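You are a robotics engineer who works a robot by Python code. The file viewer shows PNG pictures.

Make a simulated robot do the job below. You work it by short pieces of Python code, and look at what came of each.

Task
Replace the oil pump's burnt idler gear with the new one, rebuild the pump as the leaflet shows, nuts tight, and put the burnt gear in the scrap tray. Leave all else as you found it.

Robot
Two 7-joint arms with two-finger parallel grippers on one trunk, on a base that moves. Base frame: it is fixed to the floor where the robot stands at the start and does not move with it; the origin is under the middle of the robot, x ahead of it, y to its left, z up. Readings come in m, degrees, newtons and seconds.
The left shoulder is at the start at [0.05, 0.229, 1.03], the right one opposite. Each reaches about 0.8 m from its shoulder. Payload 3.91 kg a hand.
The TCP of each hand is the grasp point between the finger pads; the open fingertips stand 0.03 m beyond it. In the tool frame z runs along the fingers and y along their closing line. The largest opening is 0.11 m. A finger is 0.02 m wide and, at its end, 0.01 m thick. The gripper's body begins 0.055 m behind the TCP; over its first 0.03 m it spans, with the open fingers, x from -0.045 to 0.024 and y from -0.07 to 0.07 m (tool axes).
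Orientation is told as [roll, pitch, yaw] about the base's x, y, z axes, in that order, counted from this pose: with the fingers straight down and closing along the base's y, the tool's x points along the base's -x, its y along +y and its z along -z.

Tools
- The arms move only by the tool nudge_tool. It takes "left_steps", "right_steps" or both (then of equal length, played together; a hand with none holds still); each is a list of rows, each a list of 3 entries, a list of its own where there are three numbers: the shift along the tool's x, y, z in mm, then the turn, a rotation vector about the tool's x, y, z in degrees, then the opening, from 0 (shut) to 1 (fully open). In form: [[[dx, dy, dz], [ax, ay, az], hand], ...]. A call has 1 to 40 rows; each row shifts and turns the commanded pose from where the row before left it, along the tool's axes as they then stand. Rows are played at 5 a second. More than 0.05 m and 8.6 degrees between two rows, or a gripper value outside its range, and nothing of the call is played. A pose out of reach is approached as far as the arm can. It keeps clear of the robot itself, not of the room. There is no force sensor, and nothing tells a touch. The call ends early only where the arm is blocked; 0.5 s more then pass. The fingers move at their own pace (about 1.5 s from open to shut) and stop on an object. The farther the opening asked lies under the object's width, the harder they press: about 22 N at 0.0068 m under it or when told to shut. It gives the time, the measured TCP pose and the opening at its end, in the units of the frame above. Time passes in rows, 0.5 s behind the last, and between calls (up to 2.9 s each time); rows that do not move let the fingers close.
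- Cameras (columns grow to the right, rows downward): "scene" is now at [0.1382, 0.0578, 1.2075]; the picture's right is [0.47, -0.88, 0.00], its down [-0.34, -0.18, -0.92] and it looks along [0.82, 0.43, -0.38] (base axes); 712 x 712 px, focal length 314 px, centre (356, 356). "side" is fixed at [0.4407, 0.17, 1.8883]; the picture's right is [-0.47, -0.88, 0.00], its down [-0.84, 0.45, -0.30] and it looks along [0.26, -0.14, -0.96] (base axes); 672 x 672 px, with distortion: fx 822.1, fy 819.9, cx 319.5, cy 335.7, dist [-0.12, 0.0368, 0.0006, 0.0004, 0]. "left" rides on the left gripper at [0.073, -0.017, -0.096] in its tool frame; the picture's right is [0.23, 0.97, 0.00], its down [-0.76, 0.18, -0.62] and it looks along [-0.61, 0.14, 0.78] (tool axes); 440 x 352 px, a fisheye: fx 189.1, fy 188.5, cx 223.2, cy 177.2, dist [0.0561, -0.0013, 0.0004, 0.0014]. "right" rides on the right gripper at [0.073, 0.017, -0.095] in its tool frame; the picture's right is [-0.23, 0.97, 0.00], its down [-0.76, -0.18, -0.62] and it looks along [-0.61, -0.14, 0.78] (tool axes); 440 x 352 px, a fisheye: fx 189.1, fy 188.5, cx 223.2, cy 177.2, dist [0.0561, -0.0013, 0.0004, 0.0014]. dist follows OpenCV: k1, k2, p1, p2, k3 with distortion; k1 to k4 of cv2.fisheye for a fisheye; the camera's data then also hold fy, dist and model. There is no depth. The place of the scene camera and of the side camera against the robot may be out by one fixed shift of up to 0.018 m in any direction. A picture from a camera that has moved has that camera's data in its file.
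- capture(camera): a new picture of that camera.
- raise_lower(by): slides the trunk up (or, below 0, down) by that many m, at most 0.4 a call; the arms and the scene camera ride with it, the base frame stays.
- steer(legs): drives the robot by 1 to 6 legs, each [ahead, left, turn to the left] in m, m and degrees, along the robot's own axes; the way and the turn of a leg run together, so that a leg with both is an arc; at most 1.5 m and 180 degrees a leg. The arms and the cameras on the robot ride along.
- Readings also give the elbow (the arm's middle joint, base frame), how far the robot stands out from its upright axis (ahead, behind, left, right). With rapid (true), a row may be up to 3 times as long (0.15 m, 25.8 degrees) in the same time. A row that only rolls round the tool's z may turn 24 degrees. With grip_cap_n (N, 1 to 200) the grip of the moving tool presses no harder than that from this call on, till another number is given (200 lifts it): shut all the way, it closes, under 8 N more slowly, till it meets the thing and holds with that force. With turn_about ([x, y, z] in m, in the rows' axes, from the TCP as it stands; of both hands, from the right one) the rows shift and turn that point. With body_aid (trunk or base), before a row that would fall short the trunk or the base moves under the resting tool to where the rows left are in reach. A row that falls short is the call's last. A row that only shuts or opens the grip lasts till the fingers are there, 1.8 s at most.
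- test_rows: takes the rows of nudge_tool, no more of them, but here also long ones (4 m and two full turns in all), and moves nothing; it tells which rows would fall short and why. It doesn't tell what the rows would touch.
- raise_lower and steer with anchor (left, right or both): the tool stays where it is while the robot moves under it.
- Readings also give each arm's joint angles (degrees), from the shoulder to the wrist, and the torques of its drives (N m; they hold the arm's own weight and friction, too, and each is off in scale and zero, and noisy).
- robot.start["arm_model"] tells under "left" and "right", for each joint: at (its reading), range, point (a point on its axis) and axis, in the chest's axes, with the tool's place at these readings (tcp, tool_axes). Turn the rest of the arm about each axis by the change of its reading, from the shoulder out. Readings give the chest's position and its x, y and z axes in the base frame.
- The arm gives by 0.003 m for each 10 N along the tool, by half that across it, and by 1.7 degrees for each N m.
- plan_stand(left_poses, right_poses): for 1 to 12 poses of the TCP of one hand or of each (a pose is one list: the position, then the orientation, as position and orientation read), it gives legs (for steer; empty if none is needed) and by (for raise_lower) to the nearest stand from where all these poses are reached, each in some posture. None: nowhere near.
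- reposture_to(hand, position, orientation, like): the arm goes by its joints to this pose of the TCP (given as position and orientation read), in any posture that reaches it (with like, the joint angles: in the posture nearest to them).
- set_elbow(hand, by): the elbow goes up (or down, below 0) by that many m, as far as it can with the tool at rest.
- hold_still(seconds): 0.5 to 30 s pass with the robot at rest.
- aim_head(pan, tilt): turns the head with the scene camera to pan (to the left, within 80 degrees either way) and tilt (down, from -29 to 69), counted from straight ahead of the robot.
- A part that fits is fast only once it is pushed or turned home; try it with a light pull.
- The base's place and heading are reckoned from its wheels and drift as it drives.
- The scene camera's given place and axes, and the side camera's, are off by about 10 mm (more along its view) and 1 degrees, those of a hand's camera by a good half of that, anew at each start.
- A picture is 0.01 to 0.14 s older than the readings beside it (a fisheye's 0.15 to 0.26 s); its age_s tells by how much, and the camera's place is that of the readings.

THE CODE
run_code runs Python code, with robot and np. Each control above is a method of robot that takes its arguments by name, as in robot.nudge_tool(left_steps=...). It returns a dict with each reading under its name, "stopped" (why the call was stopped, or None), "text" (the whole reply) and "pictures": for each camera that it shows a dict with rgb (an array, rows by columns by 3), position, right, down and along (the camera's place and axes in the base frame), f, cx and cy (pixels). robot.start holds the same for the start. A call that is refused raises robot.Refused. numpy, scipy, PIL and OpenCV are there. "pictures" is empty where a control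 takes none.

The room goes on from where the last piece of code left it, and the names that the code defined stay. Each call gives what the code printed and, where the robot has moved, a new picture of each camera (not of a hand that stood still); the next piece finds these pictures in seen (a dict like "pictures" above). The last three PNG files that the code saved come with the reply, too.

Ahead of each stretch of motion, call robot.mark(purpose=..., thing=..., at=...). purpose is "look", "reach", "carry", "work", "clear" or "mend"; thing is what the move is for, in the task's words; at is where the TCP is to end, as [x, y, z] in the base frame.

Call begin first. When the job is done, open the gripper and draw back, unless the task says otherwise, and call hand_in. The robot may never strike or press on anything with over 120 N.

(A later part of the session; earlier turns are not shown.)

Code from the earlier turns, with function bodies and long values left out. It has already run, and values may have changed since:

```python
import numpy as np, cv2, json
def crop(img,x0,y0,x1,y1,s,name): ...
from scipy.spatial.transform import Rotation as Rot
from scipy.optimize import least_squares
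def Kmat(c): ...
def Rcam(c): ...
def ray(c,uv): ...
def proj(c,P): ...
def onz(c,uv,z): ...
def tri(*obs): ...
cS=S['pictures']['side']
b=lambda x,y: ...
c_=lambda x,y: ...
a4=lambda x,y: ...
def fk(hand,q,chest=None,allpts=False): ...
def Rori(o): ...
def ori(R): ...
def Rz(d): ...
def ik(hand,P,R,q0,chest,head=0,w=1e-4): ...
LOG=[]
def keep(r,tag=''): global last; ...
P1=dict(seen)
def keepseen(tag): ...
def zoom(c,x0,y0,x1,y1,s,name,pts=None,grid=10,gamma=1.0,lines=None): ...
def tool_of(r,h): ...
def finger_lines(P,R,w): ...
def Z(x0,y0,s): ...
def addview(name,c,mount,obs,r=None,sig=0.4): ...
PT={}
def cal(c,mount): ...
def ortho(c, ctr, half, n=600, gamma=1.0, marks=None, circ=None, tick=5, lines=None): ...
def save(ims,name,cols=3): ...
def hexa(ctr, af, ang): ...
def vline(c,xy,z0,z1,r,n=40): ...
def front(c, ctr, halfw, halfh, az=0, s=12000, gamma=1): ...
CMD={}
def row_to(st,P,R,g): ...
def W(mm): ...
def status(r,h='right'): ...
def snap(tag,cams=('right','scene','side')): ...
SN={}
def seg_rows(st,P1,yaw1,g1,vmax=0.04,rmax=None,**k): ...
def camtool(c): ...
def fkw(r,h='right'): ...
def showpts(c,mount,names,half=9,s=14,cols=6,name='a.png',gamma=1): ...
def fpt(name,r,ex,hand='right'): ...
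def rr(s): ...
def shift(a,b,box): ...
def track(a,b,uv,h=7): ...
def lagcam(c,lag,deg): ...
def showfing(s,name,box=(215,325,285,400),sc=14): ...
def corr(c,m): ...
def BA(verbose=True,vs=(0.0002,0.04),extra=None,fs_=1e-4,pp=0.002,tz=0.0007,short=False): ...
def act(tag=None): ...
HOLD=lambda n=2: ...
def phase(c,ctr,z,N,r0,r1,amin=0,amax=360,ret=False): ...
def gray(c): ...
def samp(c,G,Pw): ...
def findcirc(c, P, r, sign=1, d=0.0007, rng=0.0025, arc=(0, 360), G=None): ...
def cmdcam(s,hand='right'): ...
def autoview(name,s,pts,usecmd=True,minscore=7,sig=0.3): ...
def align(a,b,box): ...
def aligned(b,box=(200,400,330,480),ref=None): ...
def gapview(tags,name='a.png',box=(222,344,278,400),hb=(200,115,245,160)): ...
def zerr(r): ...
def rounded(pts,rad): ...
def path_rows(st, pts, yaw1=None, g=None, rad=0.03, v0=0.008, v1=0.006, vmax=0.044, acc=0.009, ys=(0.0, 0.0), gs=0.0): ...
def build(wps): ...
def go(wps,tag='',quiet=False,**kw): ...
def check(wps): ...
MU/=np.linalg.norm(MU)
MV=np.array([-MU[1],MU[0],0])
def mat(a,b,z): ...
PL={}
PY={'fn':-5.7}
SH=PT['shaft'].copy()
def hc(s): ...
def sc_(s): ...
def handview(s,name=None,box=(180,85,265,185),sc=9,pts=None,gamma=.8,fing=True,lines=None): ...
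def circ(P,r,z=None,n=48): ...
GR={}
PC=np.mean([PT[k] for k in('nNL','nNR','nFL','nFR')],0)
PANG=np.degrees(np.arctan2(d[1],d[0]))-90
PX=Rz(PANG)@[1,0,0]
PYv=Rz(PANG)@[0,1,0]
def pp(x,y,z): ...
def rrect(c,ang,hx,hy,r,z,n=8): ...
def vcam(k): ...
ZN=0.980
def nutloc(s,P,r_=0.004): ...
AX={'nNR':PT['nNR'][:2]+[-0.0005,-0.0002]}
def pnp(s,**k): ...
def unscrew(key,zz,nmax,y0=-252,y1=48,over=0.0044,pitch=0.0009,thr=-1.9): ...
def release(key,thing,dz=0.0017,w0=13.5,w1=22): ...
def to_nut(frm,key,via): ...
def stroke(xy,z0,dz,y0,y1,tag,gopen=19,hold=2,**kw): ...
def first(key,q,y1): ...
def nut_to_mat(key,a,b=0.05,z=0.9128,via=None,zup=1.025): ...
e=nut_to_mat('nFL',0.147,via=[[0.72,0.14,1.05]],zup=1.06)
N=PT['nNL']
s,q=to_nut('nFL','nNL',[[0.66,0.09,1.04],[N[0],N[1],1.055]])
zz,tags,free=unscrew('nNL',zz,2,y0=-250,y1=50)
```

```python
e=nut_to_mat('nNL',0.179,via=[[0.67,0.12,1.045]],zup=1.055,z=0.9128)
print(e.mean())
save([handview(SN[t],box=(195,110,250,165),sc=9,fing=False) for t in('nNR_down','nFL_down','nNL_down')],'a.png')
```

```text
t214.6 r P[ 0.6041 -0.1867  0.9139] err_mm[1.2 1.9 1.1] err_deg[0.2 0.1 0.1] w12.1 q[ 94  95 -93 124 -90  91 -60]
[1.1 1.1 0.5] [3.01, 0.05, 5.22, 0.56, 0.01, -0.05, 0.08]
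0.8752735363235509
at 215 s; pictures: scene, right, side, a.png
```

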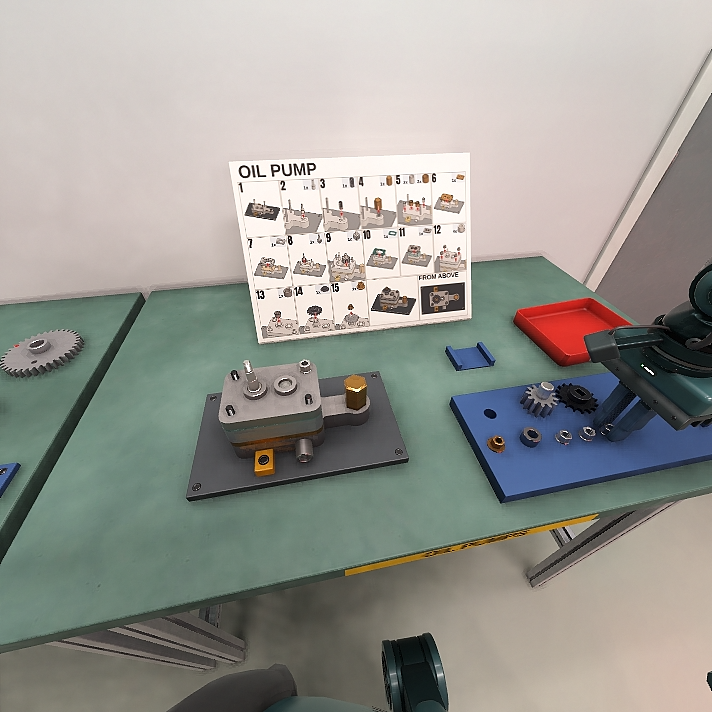

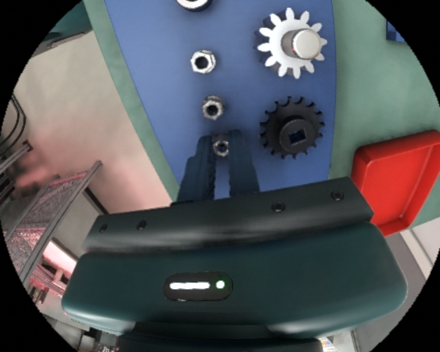

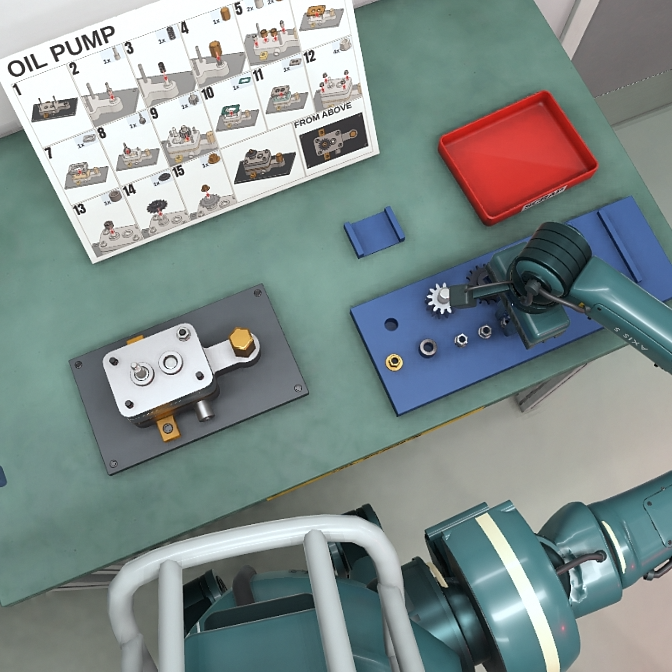

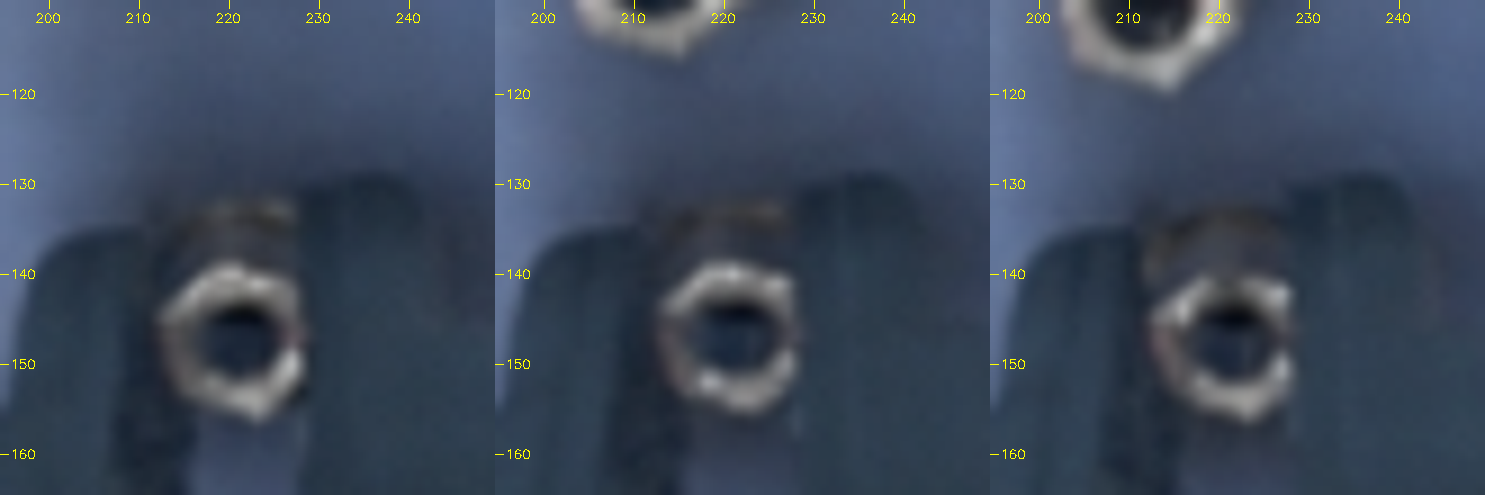

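```python
release('nNL','cover nut',dz=0.0)
print(zerr(last),last['right_joint torques'])
N=PT['nFR']
s,q=to_nut('nNL','nFR',[[0.69,0.05,1.03],[N[0],N[1],1.035]])
print(zerr(last))
pnp(s,pts=dict(nNR=(0.0033,1),nNL=(0.0033,1),nFL=(0.0033,1)))
save([handview(s,box=(195,110,250,165),sc=10,fing=False,pts=[N],lines=[hexa(N,0.013,84.5)],gamma=1.0),handview(SN['nNL_rel'],box=(195,110,250,165),sc=10,fing=False)],'a.png')
zoom(s['right'],100,0,350,200,5.5,'b.png',pts=proj(hc(s),[PT[p] for p in PT]))
```

```text
[1.1    1.0766 0.9396] [3.36, -0.63, 5.36, 0.14, 0.06, 0.02, 0.02]
t220.7 r P[0.7664 0.1811 1.0017] err_mm[ 1.3 -0.6  1.7] err_deg[0.  0.1 0.2] w20.6 q[108  19 -96  91 -73  89 132]
   pnp ['nNR'] [0.16 0.39 0.12] rms 0.00
   seen-expected [-1.12 -0.17] score 10.5
[1.7    0.1942 0.776 ]
   pnp ['nNR'] [0.3  0.39 0.06] rms 0.00
at 221 s; pictures: scene, right, side, a.png, b.png
```

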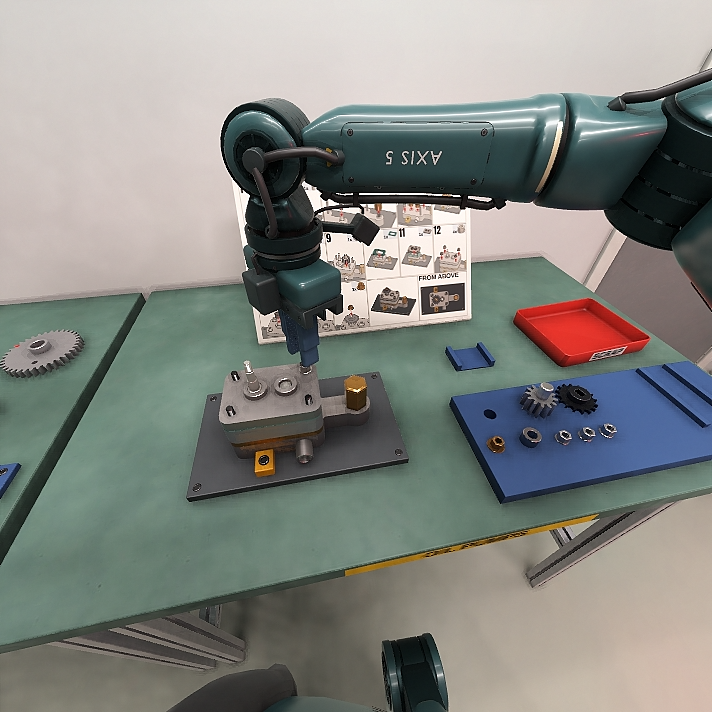

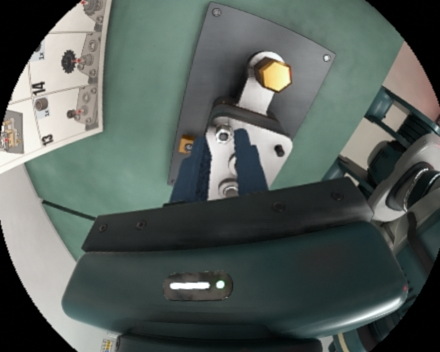

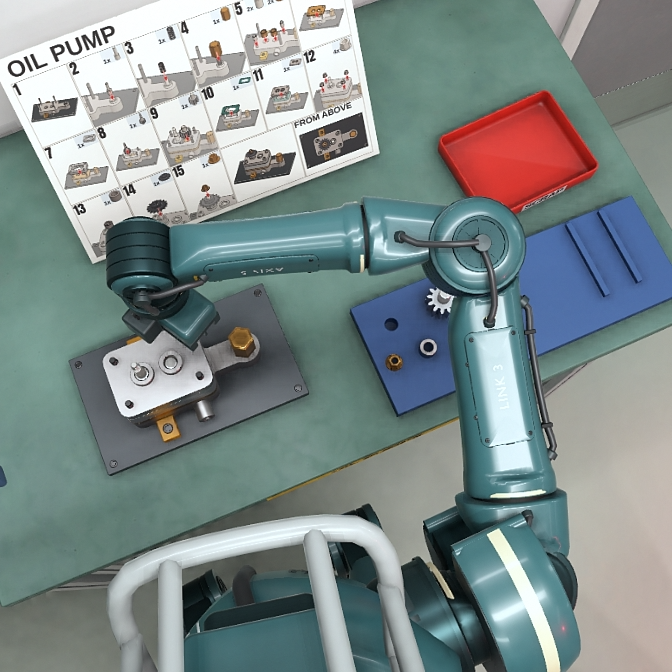

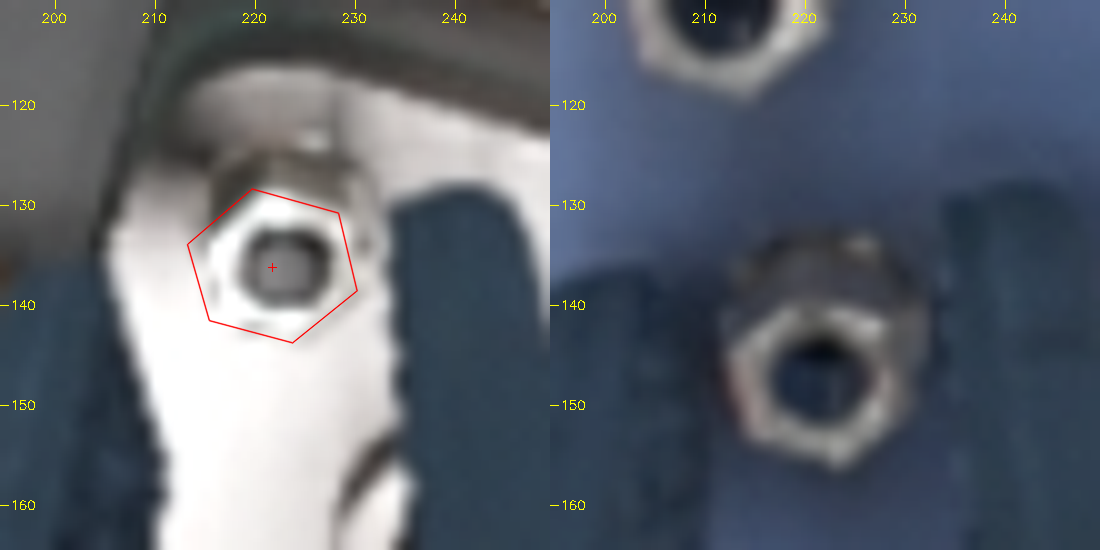

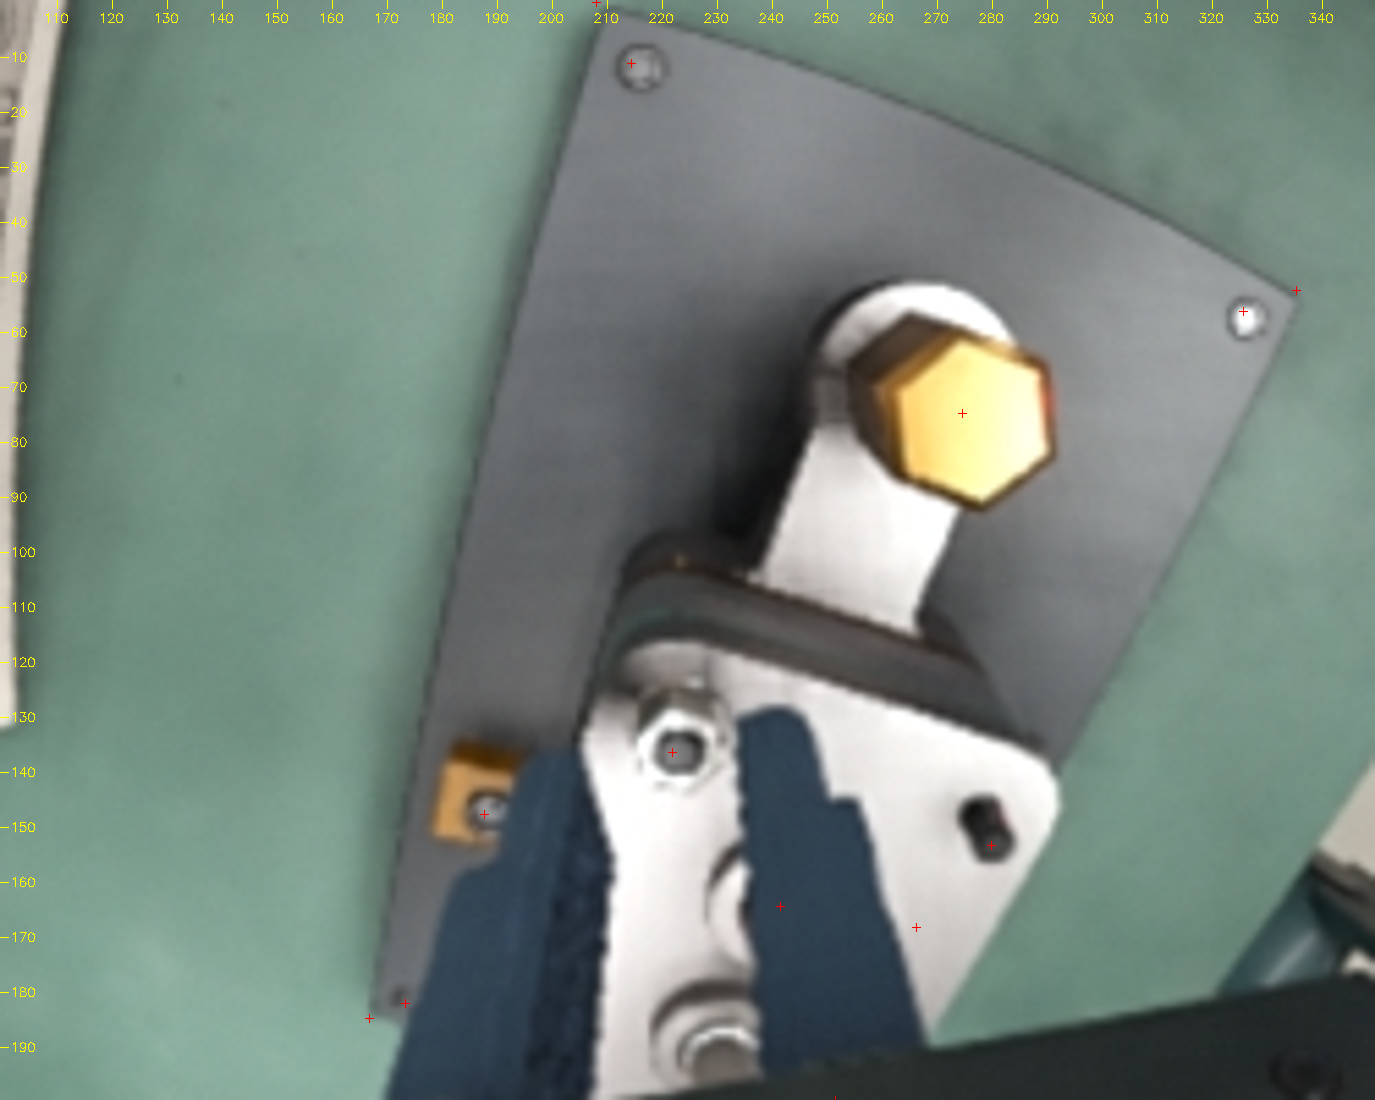

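```python
# mask of the hand's own body in the hand picture
def handmask(s,c=None):
    m=np.zeros((352,440),np.uint8); cv2.fillPoly(m,[np.array([(0,352),(70,260),(92,205),(160,198),(352,172),(440,230),(440,352)])],1)
    c=hc(s); st=s['cmd']['right']; w=s['r']['right_gripper_width']
    for sg in(-1,1):
        pts=[(x,sg*(w/2+y),z) for x in(-.012,.012) for y,z in((-.002,.032),(.012,.032),(-.002,-.055),(.019,-.055),(.018,.008))]
        uv=proj(c,st['P']+np.array(pts)@st['R'].T); cv2.fillConvexPoly(m,cv2.convexHull(np.round(uv).astype(np.int32)),1)
    yy,xx=np.mgrid[:352,:440]; m[np.hypot(xx-223,yy-177)>222]=1
    return m>0
def occluded(c,X,ztop):
    # hidden by the pump body / cap?
    o=np.array(c['position']); hid=np.zeros(len(X),bool)
    for z in np.linspace(0.875,1.0,40):
        t=(z-o[2])/(X[:,2]-o[2]); ok=(t<0.985)&(t>0); Q=o+(X-o)*t[:,None]; a=(Q-PC)@PX; b=(Q-PC)@PYv
        if z<ztop+0.012: hid|=ok&(abs(a)<.046)&(abs(b)<.062)
        if z<0.945: hid|=ok&(np.hypot(*(Q-PT['cap'])[:,:2].T)<.021)
        hid|=ok&(np.hypot(*(Q-SH)[:,:2].T)<.012)
    return hid
ZTOP=0.947
def pnp2(s,verbose=True,extra_mask=None,x0=None,ret=False):
    c=hc(s); G=gray(c); M=handmask(s)
    if extra_mask is not None: M|=extra_mask
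    img=c['rgb'].astype(np.float32); GRN=img[...,1]-0.5*(img[...,0]+img[...,2])
    cs=[PT[k] for k in('pNL','pNR','pFR','pFL')]; ctr=np.mean(cs,0); X=[];Nn=[]
    for a,b in zip(cs,cs[1:]+cs[:1]):
        d=(b-a)/np.linalg.norm(b-a); n=np.array([d[1],-d[0],0]); n*=np.sign(n@(a-ctr))
        low=n@(c['position']-a)>0
        for t in np.linspace(0.04,0.96,30): X.append(a+(b-a)*t-([0,0,PLT] if low else np.zeros(3))); Nn.append(n)
    X=np.array(X);Nn=np.array(Nn); ok=~occluded(c,X,ZTOP); uv=proj(c,X); ok&=(uv[:,0]>6)&(uv[:,0]<434)&(uv[:,1]>6)&(uv[:,1]<340)
    ok&=~cv2.dilate(M.astype(np.uint8),np.ones((9,9)))[np.clip(uv[:,1],0,351).astype(int),np.clip(uv[:,0],0,439).astype(int)].astype(bool)
    X=X[ok];Nn=Nn[ok]; ts=np.linspace(-.007,.007,57); EX_=[];EU=[];EN=[]
    for x,n in zip(X,Nn):
        p=samp(c,GRN,x+ts[:,None]*n); lo,hi=p[:8].mean(),p[-8:].mean()
        if hi-lo<10: continue
        t=ts[-1]-np.clip((p-lo)/(hi-lo),0,1).sum()*(ts[1]-ts[0])+(ts[1]-ts[0])/2
        u=proj(c,[x+t*n,x+t*n+np.array([-n[1],n[0],0])*.002]); d=u[1]-u[0]; EX_.append(x);EU.append(u[0]);EN.append(np.array([-d[1],d[0]])/np.linalg.norm(d))
    SX=[];SU=[];nm=[]
    for p,r_ in(('sNL',.005),('sNR',.005),('sFL',.005),('sFR',.005),('clamp',.0057),('clampF',.0057)):
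        u=proj(c,PT[p])[0]
        if not(7<u[0]<433 and 7<u[1]<340) or M[int(u[1])-5:int(u[1])+6,int(u[0])-5:int(u[0])+6].any() or occluded(c,PT[p][None],ZTOP)[0]: continue
        q,sc=findcirc(c,PT[p],r_,1,G=G,rng=0.0035,d=0.0008)
        if sc>2.5: SX.append(PT[p]);SU.append(proj(c,q)[0]);nm.append(p)
    def camx(x):
        st=s['cmd']['right']; Q=Rot.from_rotvec(np.radians(x[3:])).as_matrix(); d=dict(c); tip=st['P']-[0,0,.03]
        d['position']=tip+Q@(c['position']-tip)+x[:3]/1000; d['right'],d['down'],d['along']=Rcam(c)@Q.T; return d
    def f(x):
        d=camx(x); o=[x[:3]/3,x[3:]/0.15]
        if SX: o.append((proj(d,SX)-SU).ravel()/0.2)
        if EX_: o.append(((proj(d,EX_)-EU)*EN).sum(1)/1.2)
        return np.concatenate(o)
    o=least_squares(f,np.zeros(6),loss='soft_l1')
    if verbose: print('   pnp2',nm,len(EX_),np.round(o.x,2),'cost %.1f'%o.cost)
    return (o.x,camx(o.x)) if ret else o.x
PLT=0.009
for t in ('B1','B4','B5','C1','C2','F1','F2','F3','G1','G2','H1','H2','H3','nFL_over','nNL_over','nFR_over'): print(t,end=''); pnp2(SN[t])
```

```text
B1   pnp2 ['sFL'] 36 [ 0.56  1.87 -2.61  0.04 -0.   -0.1 ] cost 5.9
B4   pnp2 ['sFL'] 72 [ 0.71 -0.15 -0.38  0.03 -0.04 -0.13] cost 8.7
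B5   pnp2 ['sNL', 'sFR', 'clamp'] 74 [-0.06 -0.22  0.13 -0.01 -0.02 -0.27] cost 11.3
C1   pnp2 ['sNL', 'sFR', 'clamp'] 75 [ 0.01  0.27  0.46 -0.02 -0.03  0.01] cost 7.3
C2   pnp2 ['sFL', 'sFR'] 87 [ 0.55  0.58 -1.56 -0.04  0.07  0.16] cost 10.5
F1   pnp2 ['sNL', 'sNR', 'sFL', 'sFR', 'clamp'] 82 [ 0.83 -2.41  1.6   0.59 -0.07  0.14] cost 24.5
F2   pnp2 ['sNL', 'sNR', 'sFL', 'sFR', 'clamp'] 84 [ 2.1  -0.43 -0.34  0.01  0.16  0.29] cost 21.6
F3   pnp2 ['clamp'] 86 [ 0.93 -0.09 -0.62 -0.02 -0.04  0.14] cost 3.7
G1   pnp2 ['sNL', 'sNR', 'sFL', 'sFR', 'clamp'] 82 [ 0.72 -0.98 -0.32  0.01  0.27  0.21] cost 37.9
G2   pnp2 ['sNL', 'sNR', 'sFL', 'sFR', 'clamp'] 83 [ 0.47 -0.95 -0.39  0.03  0.18  0.15] cost 36.4
H1   pnp2 ['sNR'] 41 [ 0.91 -0.29 -2.55  0.01 -0.    0.03] cost 2.3
H2   pnp2 ['sNR'] 35 [ 0.59 -0.68 -1.86  0.   -0.    0.01] cost 2.1
H3   pnp2 ['sNR', 'sFR', 'clamp'] 79 [ 1.23 -0.42 -0.05  0.09  0.5  -0.07] cost 16.4
nFL_over   pnp2 ['clampF'] 27 [ 0.66  1.29 -3.53  0.02  0.04 -0.02] cost 4.3
nNL_over   pnp2 [] 14 [ 1.31 -0.12 -0.38  0.   -0.01  0.02] cost 0.5
nFR_over   pnp2 ['sFR'] 63 [ 0.49 -0.53 -2.26 -0.01  0.    0.16] cost 12.1
at 221 s; pictures: none, as the robot has not moved
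```

```python
def scv(s,box=(190,440,410,505)):
    # head camera, re-registered on the base plate, with the reference pose
    im,t=aligned(s['scene'],box); c=dict(cal(P1['scene'],'scene')); c['rgb']=im; return c
ims=[]
for t in('H1','nFL_over','nNL_over','nFR_over'):
    s_=SN[t]; c=scv(s_); st=s_['cmd']['right']; u=proj(c,st['P']-[0,0,.03])[0].astype(int)
    ims.append(zoom(c,u[0]-22,u[1]-22,u[0]+18,u[1]+18,10,None,lines=[proj(c,l) for l in finger_lines(st['P'],st['R'],s_['r']['right_gripper_width'])],gamma=.7))
save(ims,'a.png',4)
```

```text
at 221 s; pictures: a.png
```

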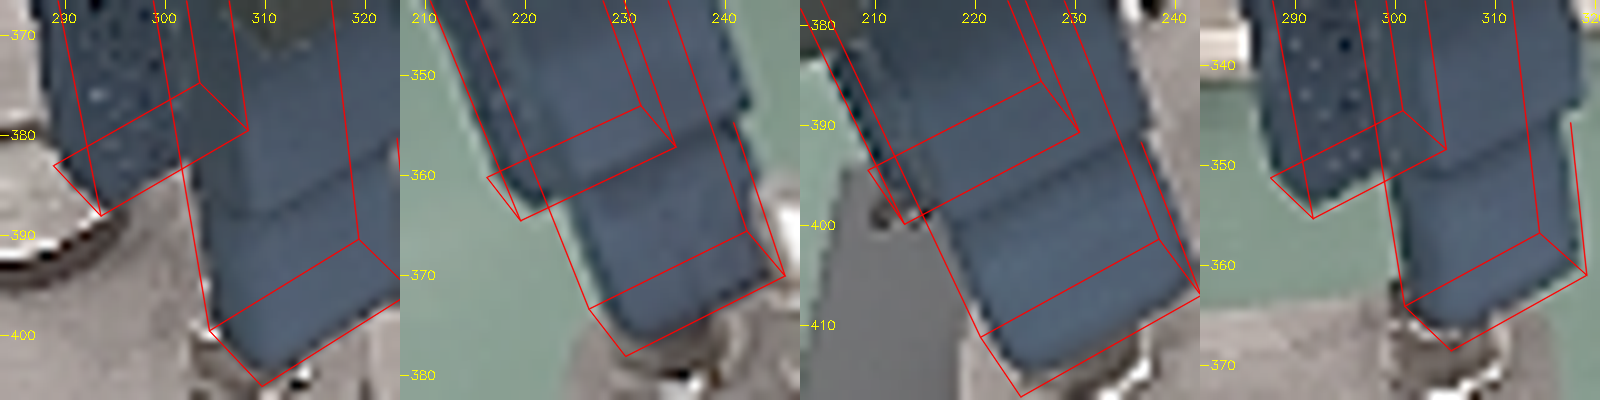

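```python
def rebase(d): CMD['right']['P']=CMD['right']['P']+np.array(d)/1000; REB.append((len(LOG),np.array(d)))
REB=[]
rebase([0,0,1.2])
first('nFR',q,42)
zz,tags,free=unscrew('nFR',ZN,3,y0=-258,y1=42,over=0.0012,thr=9)
assert len(tags)==3
zz,tags,free=unscrew('nFR',zz,2,y0=-258,y1=42)
print(free)
save([handview(SN[t],box=(195,115,250,170),sc=7,gamma=.7,fing=False) for t in['nFR_s1','nFR_u2']+tags],'a.png',4)
```

```text
t222.3 r P[0.7652 0.183  0.9795] err_mm[ 0.8  1.4 -0.5] err_deg[-0.   0.1  0.2] w12.5 q[106  19 -98  92 -75  87 133]
t225.9 r P[0.7647 0.1816 0.9804] err_mm[ 0.3  0.  -0.6] err_deg[-0.1 -0.1  0.2] w12.4 q[  95   19  -84   92  -85   98 -153]
[-0.6    -0.458  -0.5935] [10.8, 0.24, 6.84, -0.38, -0.17, 0.13, -0.07]
nFR_u0 z0 0.9809 [-0.2 -0.1 -0.5] w12.4 [11.34, 1.36, 7.0, -0.12, -0.15, -0.11, 0.07] [  95.   19.  -83.   92.  -85.   98. -152.]
nFR_u1 z0 0.9818 [0.3 0.6 0. ] w12.4 [9.66, 0.02, 5.87, -0.11, -0.04, 0.05, -0.03] [  95.   19.  -83.   92.  -85.   99. -153.]
nFR_u2 z0 0.9827 [0.5 0.9 0.6] w12.4 [10.05, -0.08, 6.36, -1.12, -0.45, -0.37, 0.01] [  96.   19.  -83.   92.  -84.   99. -153.]
nFR_u3 z0 0.9836 [ 0.3  0.4 -0.2] w12.4 [10.02, 0.69, 5.78, 0.09, 0.01, -0.01, 0.06] [  95.   19.  -82.   92.  -85.   99. -153.]
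True
at 255 s; pictures: scene, right, side, a.png
```

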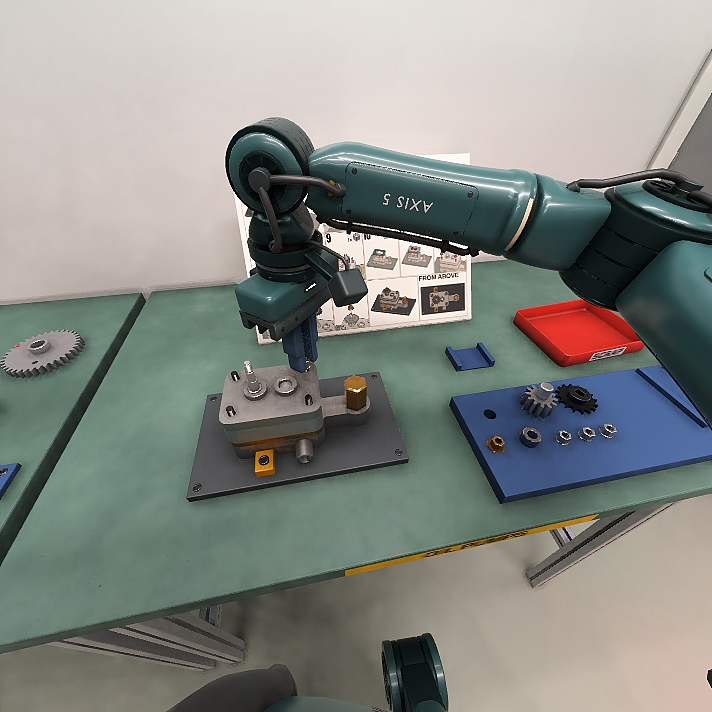

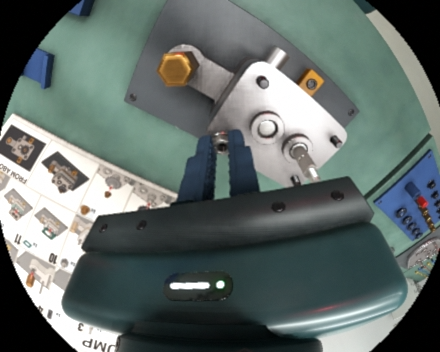

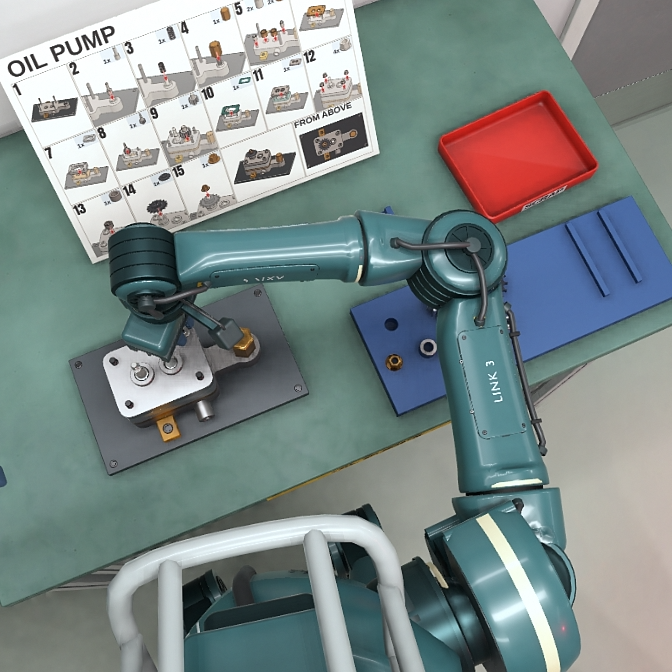

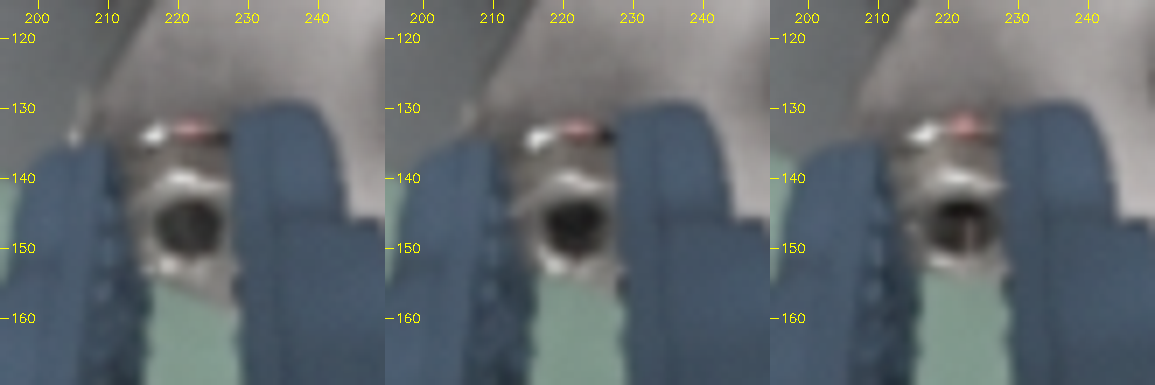

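```python
e=nut_to_mat('nFR',0.211,via=[[0.68,0.02,1.01]],zup=1.03,z=0.9128)
print(e.mean())
sd=cal(cS,'side'); sc1=cal(P1['scene'],'scene')
def tomat(P): return np.round([(P-PT['mNL'])@MU,(P-PT['mNL'])@MV,P[2]],4)
z2=Z(330,70,4); z=Z(435,285,5.5)
print(tomat(tri((sd,z2(1097,897)),(sc1,z(1494,769)))[0]),tomat(tri((sd,z2(946,611)),(sc1,z(1119,457)))[0]))
for uv in((955,610),(1108,895),(1086,560),(1240,838)): print(tomat(onz(sd,z2(*uv),0.888)))
for uv in((440,275),(860,83),(1073,382),(635,598)): print(onz(sd,z2(*uv),0.892))
print(tri((sd,z2(630,594)),(sc1,z(735,388))),tri((sd,z2(632,620)),(sc1,z(700,448))))
save([handview(SN[t],box=(195,110,250,165),sc=9,fing=False) for t in('nNL_down','nFR_down')],'a.png')
```

```text
t259.7 r P[ 0.6017 -0.2198  0.9132] err_mm[1.8 0.6 0.4] err_deg[ 0.2 -0.   0.1] w12.4 q[ 88  97 -86 119 -89  91 -67]
[0.4 0.6 0.4] [2.88, 1.53, 5.33, 0.04, -0.08, -0.03, -0.02]
0.49456017364065313
[0.3093 0.034  0.8878] [0.3123 0.1431 0.8857]
[0.3138 0.1426 0.888 ]
[0.3125 0.0346 0.888 ]
[0.3638 0.1415 0.888 ]
[0.3629 0.0347 0.888 ]
[ 0.8684 -0.2426  0.892 ]
[ 0.865  -0.4129  0.892 ]
[ 0.733  -0.4128  0.892 ]
[ 0.7355 -0.2373  0.892 ]
(array([ 0.7357, -0.2382,  0.8907]), [0.0023390602812272438, 0.002339060281227139]) (array([ 0.7373, -0.2452,  0.8609]), [0.0007721162997087044, 0.0007721162997088348])
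at 260 s; pictures: scene, right, side, a.png
```

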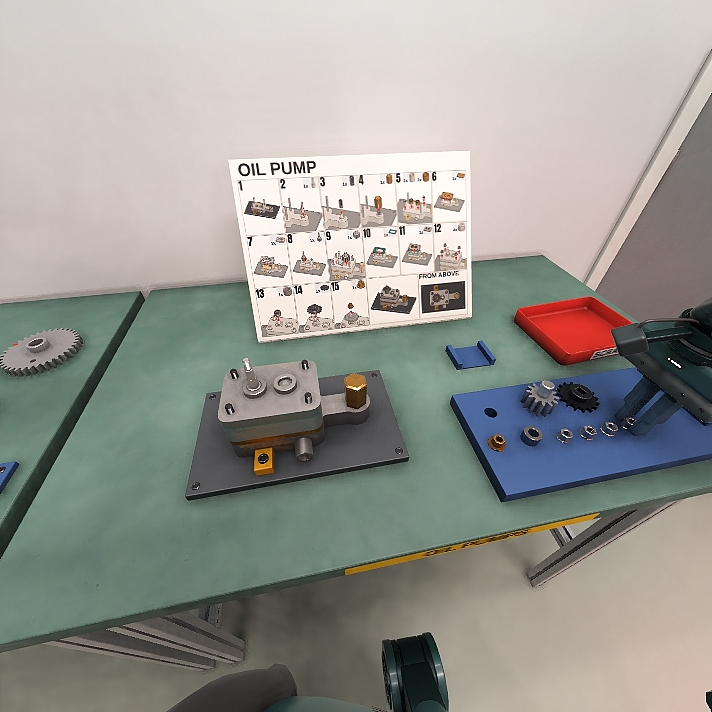

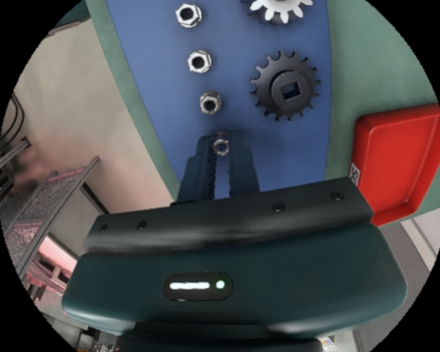

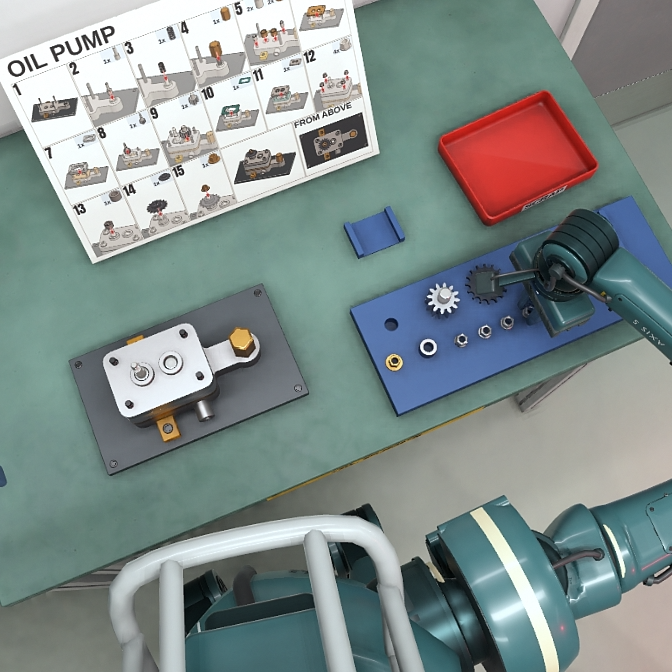

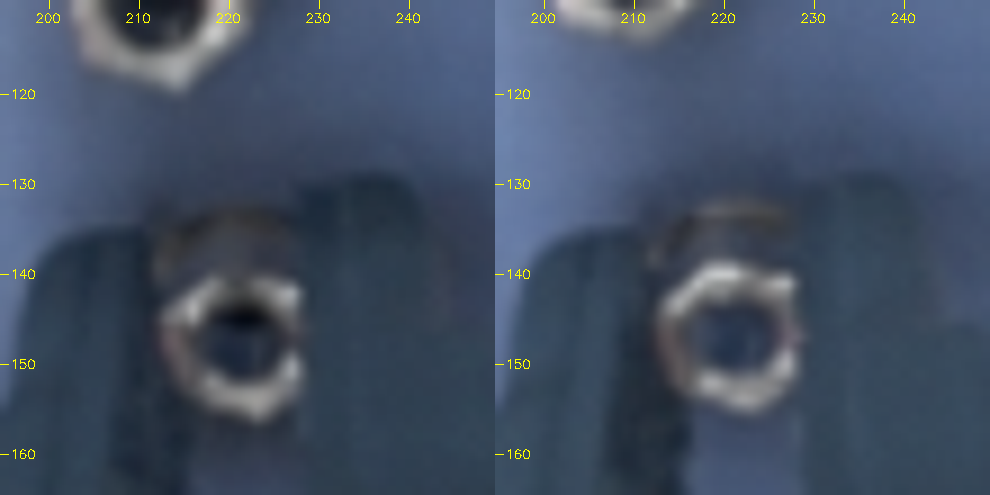

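```python
release('nFR','cover nut',dz=0.0005)
print(zerr(last))
CY=PANG-90
robot.mark(purpose='reach',thing='pump cover',at=[PC[0],PC[1],0.9655])
r=go([dict(path=[PL['nFR']+[0,0,0.075],[0.69,0.06,1.035],[PC[0],PC[1],1.04],[PC[0],PC[1],0.995]],yaw=CY,g=W(96),gs=0.05,rad=0.03),HOLD(2)],'K1'); s,P,R=act('K1'); print(zerr(r))
c=hc(s)
L=[rrect(PC,PANG,.0412,.0572,.0135,0.9468)]
handview(s,'a.png',box=(140,55,310,200),sc=8,fing=True,lines=L,pts=[PT[k] for k in('nNL','nNR','nFL','nFR','shaft')],gamma=1)
c=scv(s); st=CMD['right']
zoom(c,205,330,335,450,9,'b.png',lines=[proj(c,l) for l in finger_lines(st['P'],st['R'],r['right_gripper_width'])+L],gamma=.8)
```

```text
[-0.2     0.0316 -0.0635]
t264.4 r P[0.7437 0.2288 0.996 ] err_mm[2.  1.2 1. ] err_deg[ 0.1 -0.2  0.1] w95.7 q[100  12 -86  92 -80  95  -9]
   actual [0.7426 0.2288 0.9958] err [0.89 1.18 0.82] [ 0.15 -0.23  0.1 ]
[1.     0.8196 1.4406]
at 264 s; pictures: scene, right, side, a.png, b.png
```

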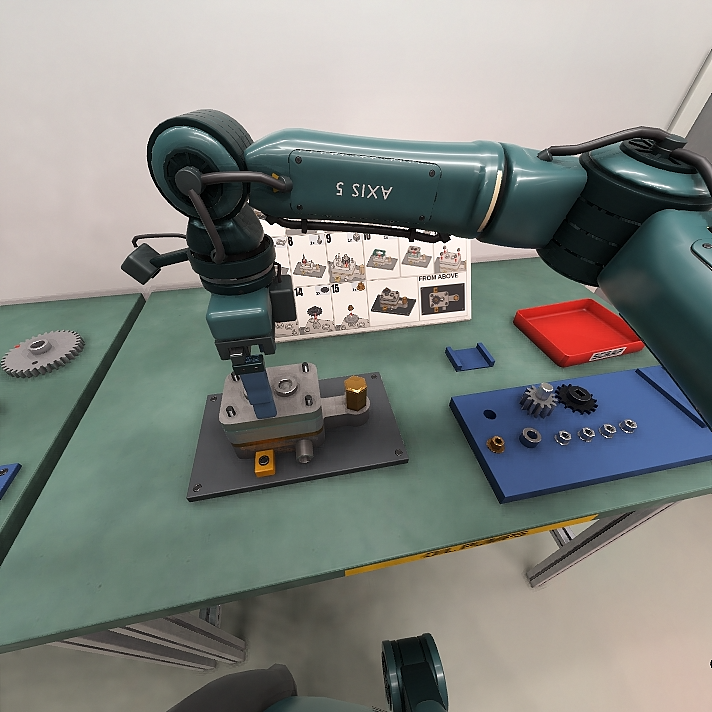

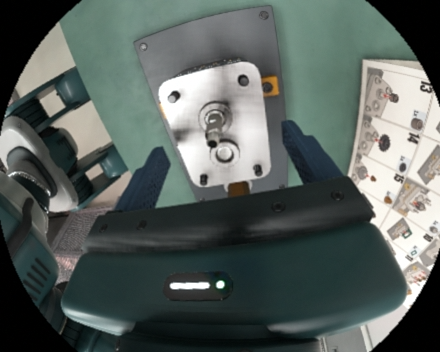

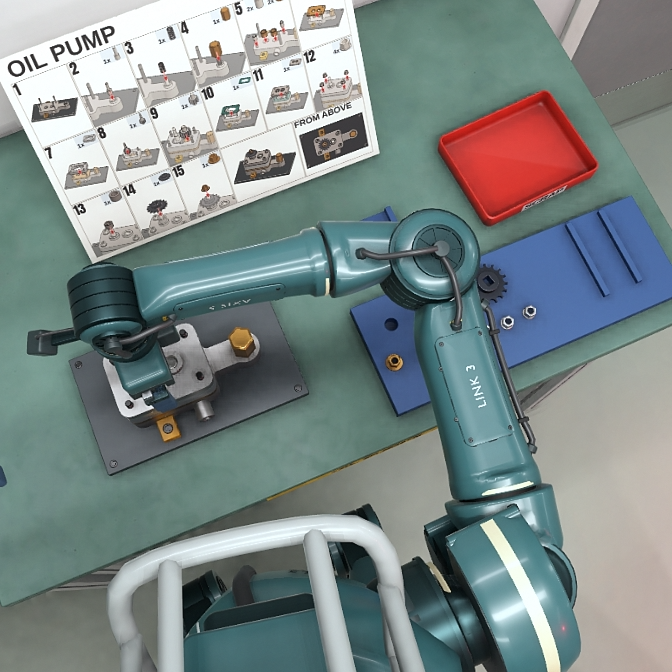

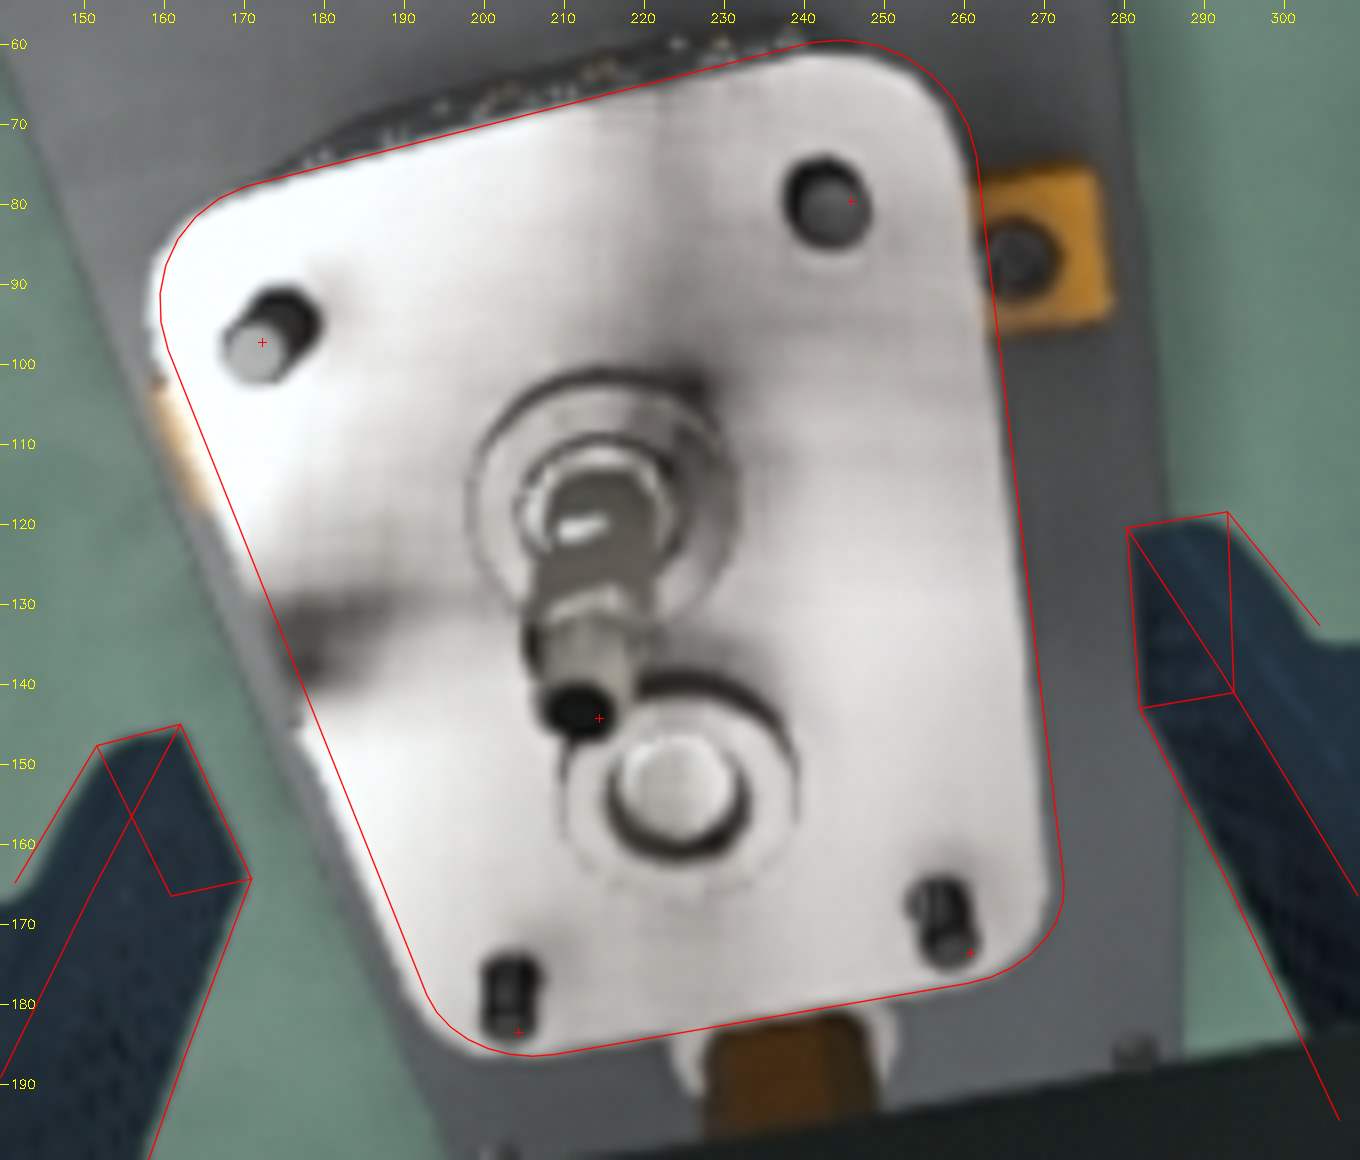

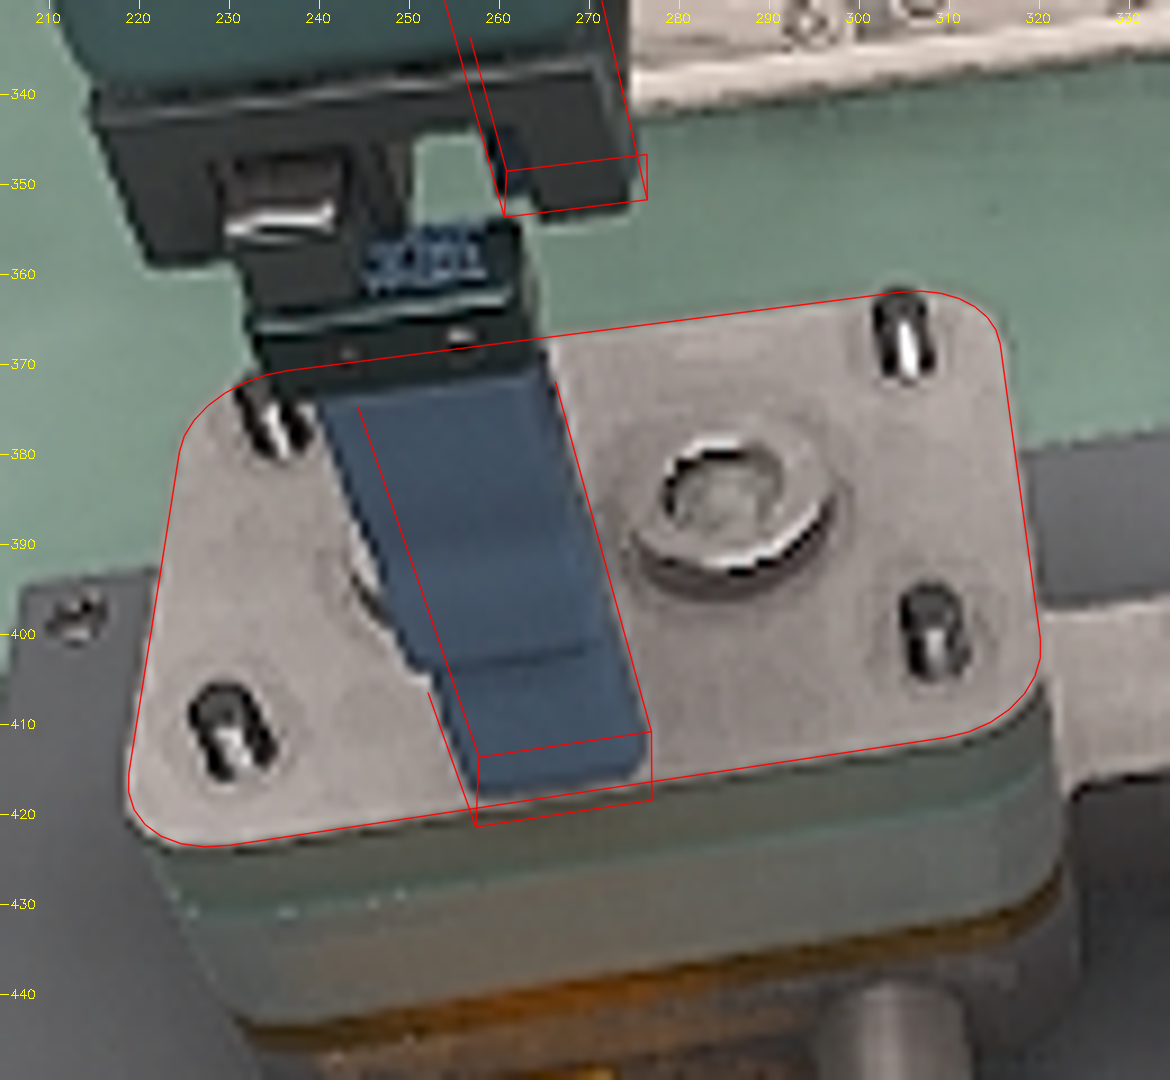

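```python
def rr_pts(hx,hy,r,step=0.003):
    o=rrect([0,0],0,hx,hy,r,0,n=12); s=np.r_[0,np.cumsum(np.linalg.norm(np.diff(o,axis=0),axis=1))]; u=np.arange(0,s[-1],step)
    P=np.stack([np.interp(u,s,o[:,k]) for k in range(3)],1); T=np.roll(P,-1,0)-np.roll(P,1,0); T/=np.linalg.norm(T,axis=1)[:,None]
    return P,np.stack([T[:,1],-T[:,0],0*T[:,0]],1)
def edgefit(s,ctr,ang,dims=(.0412,.0572,.0135),pri=(5,5,5,.15,.15,2),minc=25,show=None,c=None,mask=True,chan=None,rng=0.004,sign=1,verbose=True):
    c=c or hc(s); G=gray(c) if chan is None else chan; M=cv2.dilate(handmask(s).astype(np.uint8),np.ones((3,3))) if mask else None
    P0,N0=rr_pts(*dims); x=np.zeros(6)
    def T(x,P,vec=False): 
        Q=Rot.from_rotvec(np.radians(x[3:])).as_matrix()@Rz(ang); return P@Q.T+(0 if vec else np.array(ctr)+x[:3]/1000)
    for it,rg in enumerate((rng,0.002)):
        X=T(x,P0); Nw=T(x,N0,True); ts=np.linspace(-rg,rg,41); I=[];U=[];EN=[]
        for i,(p,n) in enumerate(zip(X,Nw)):
            u=proj(c,p)[0]
            if mask and (not(3<u[0]<436 and 3<u[1]<348) or M[int(u[1]),int(u[0])]): continue
            g=sign*(samp(c,G,p+(ts[:,None]-.0007)*n)-samp(c,G,p+(ts[:,None]+.0007)*n)); k=np.argmax(g)
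            if g[k]<minc or k in(0,40): continue
            w=np.clip(g-0.6*g[k],0,None)*(abs(ts-ts[k])<.0012); t=(w*ts).sum()/w.sum()
            uu=proj(c,[p+t*n,p+t*n+np.array([-n[1],n[0],0])*.001]); d=uu[1]-uu[0]; I.append(i);U.append(uu[0]);EN.append(np.array([-d[1],d[0]])/np.linalg.norm(d))
        U=np.array(U);EN=np.array(EN)
        f=lambda x:np.r_[((proj(c,T(x,P0[I]))-U)*EN).sum(1)/0.3,x/np.array(pri)]
        o=least_squares(f,x,loss='cauchy'); x=o.x
    if verbose: print('   edgefit n',len(I),'object-expected',np.round(x,2),'med res %.2f'%(np.median(np.abs(o.fun[:-6]))*.3))
    if show: zoom(c,*show[0],show[1],show[2],lines=[proj(c,T(x,np.vstack([P0,P0[:1]])))],pts=U[::2])
    return x
CV=np.array([PC[0],PC[1],0.9468])
for t in('B1','B4','B5','F1','F3','G1','nFL_over','nNL_over','K1'): print(t,end=''); edgefit(SN[t],CV,PANG)
```

```text
B1   edgefit n 79 object-expected [-0.07  0.28  2.5  -0.08  0.01 -0.11] med res 0.11
B4   edgefit n 84 object-expected [-0.46 -0.19  1.68 -0.04  0.64  0.18] med res 0.09
B5   edgefit n 67 object-expected [-0.29  0.38  1.18 -0.    0.01  0.52] med res 0.08
F1   edgefit n 69 object-expected [-1.41  0.45  0.78 -0.    0.02 -0.11] med res 0.06
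F3   edgefit n 76 object-expected [-1.02 -0.02  1.26  0.    0.04 -0.08] med res 0.10
G1   edgefit n 72 object-expected [-0.71  0.52  0.41 -0.01  0.01 -0.09] med res 0.08
nFL_over   edgefit n 88 object-expected [-0.03  0.65  1.46 -0.66  0.74 -0.1 ] med res 0.08
nNL_over   edgefit n 86 object-expected [-0.74  0.79  1.22 -0.57 -0.   -0.2 ] med res 0.11
K1   edgefit n 117 object-expected [-1.88 -0.64  0.06  0.8   0.03 -0.5 ] med res 0.13
at 264 s; pictures: none, as the robot has not moved
```

```python
rebase([1.0,0.5,1.5])
GR['cov']=np.array([PC[0]-0.0004,PC[1],0.965])
r=go([dict(P=GR['cov'],g=W(90),n=4),dict(g=0,n=1),HOLD(2)],'K2'); s,P,R=act('K2'); print(zerr(r),r['right_joint torques'])
x=edgefit(s,CV,PANG,show=((140,55,310,200),8,'a.png'))
c=scv(s); st=CMD['right']
zoom(c,235,395,310,460,14,'b.png',gamma=.7)
```

```text
t266.5 r P[0.742  0.2256 0.9636] err_mm[ 0.7 -2.  -1.4] err_deg[-0.  -0.2  0.1] w83.6 q[ 97  13 -89  94 -83  92  -8]
   actual [0.7425 0.2256 0.9643] err [ 1.24 -1.99 -0.74] [ 0.04 -0.23  0.07]
[-1.4    -0.7371 -0.6409] [9.91, 0.93, 5.87, -0.25, 0.0, 0.03, 0.0]
   edgefit n 60 object-expected [-0.08  1.53  1.07  0.42 -0.   -0.16] med res 0.08
at 267 s; pictures: scene, right, side, a.png, b.png
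```

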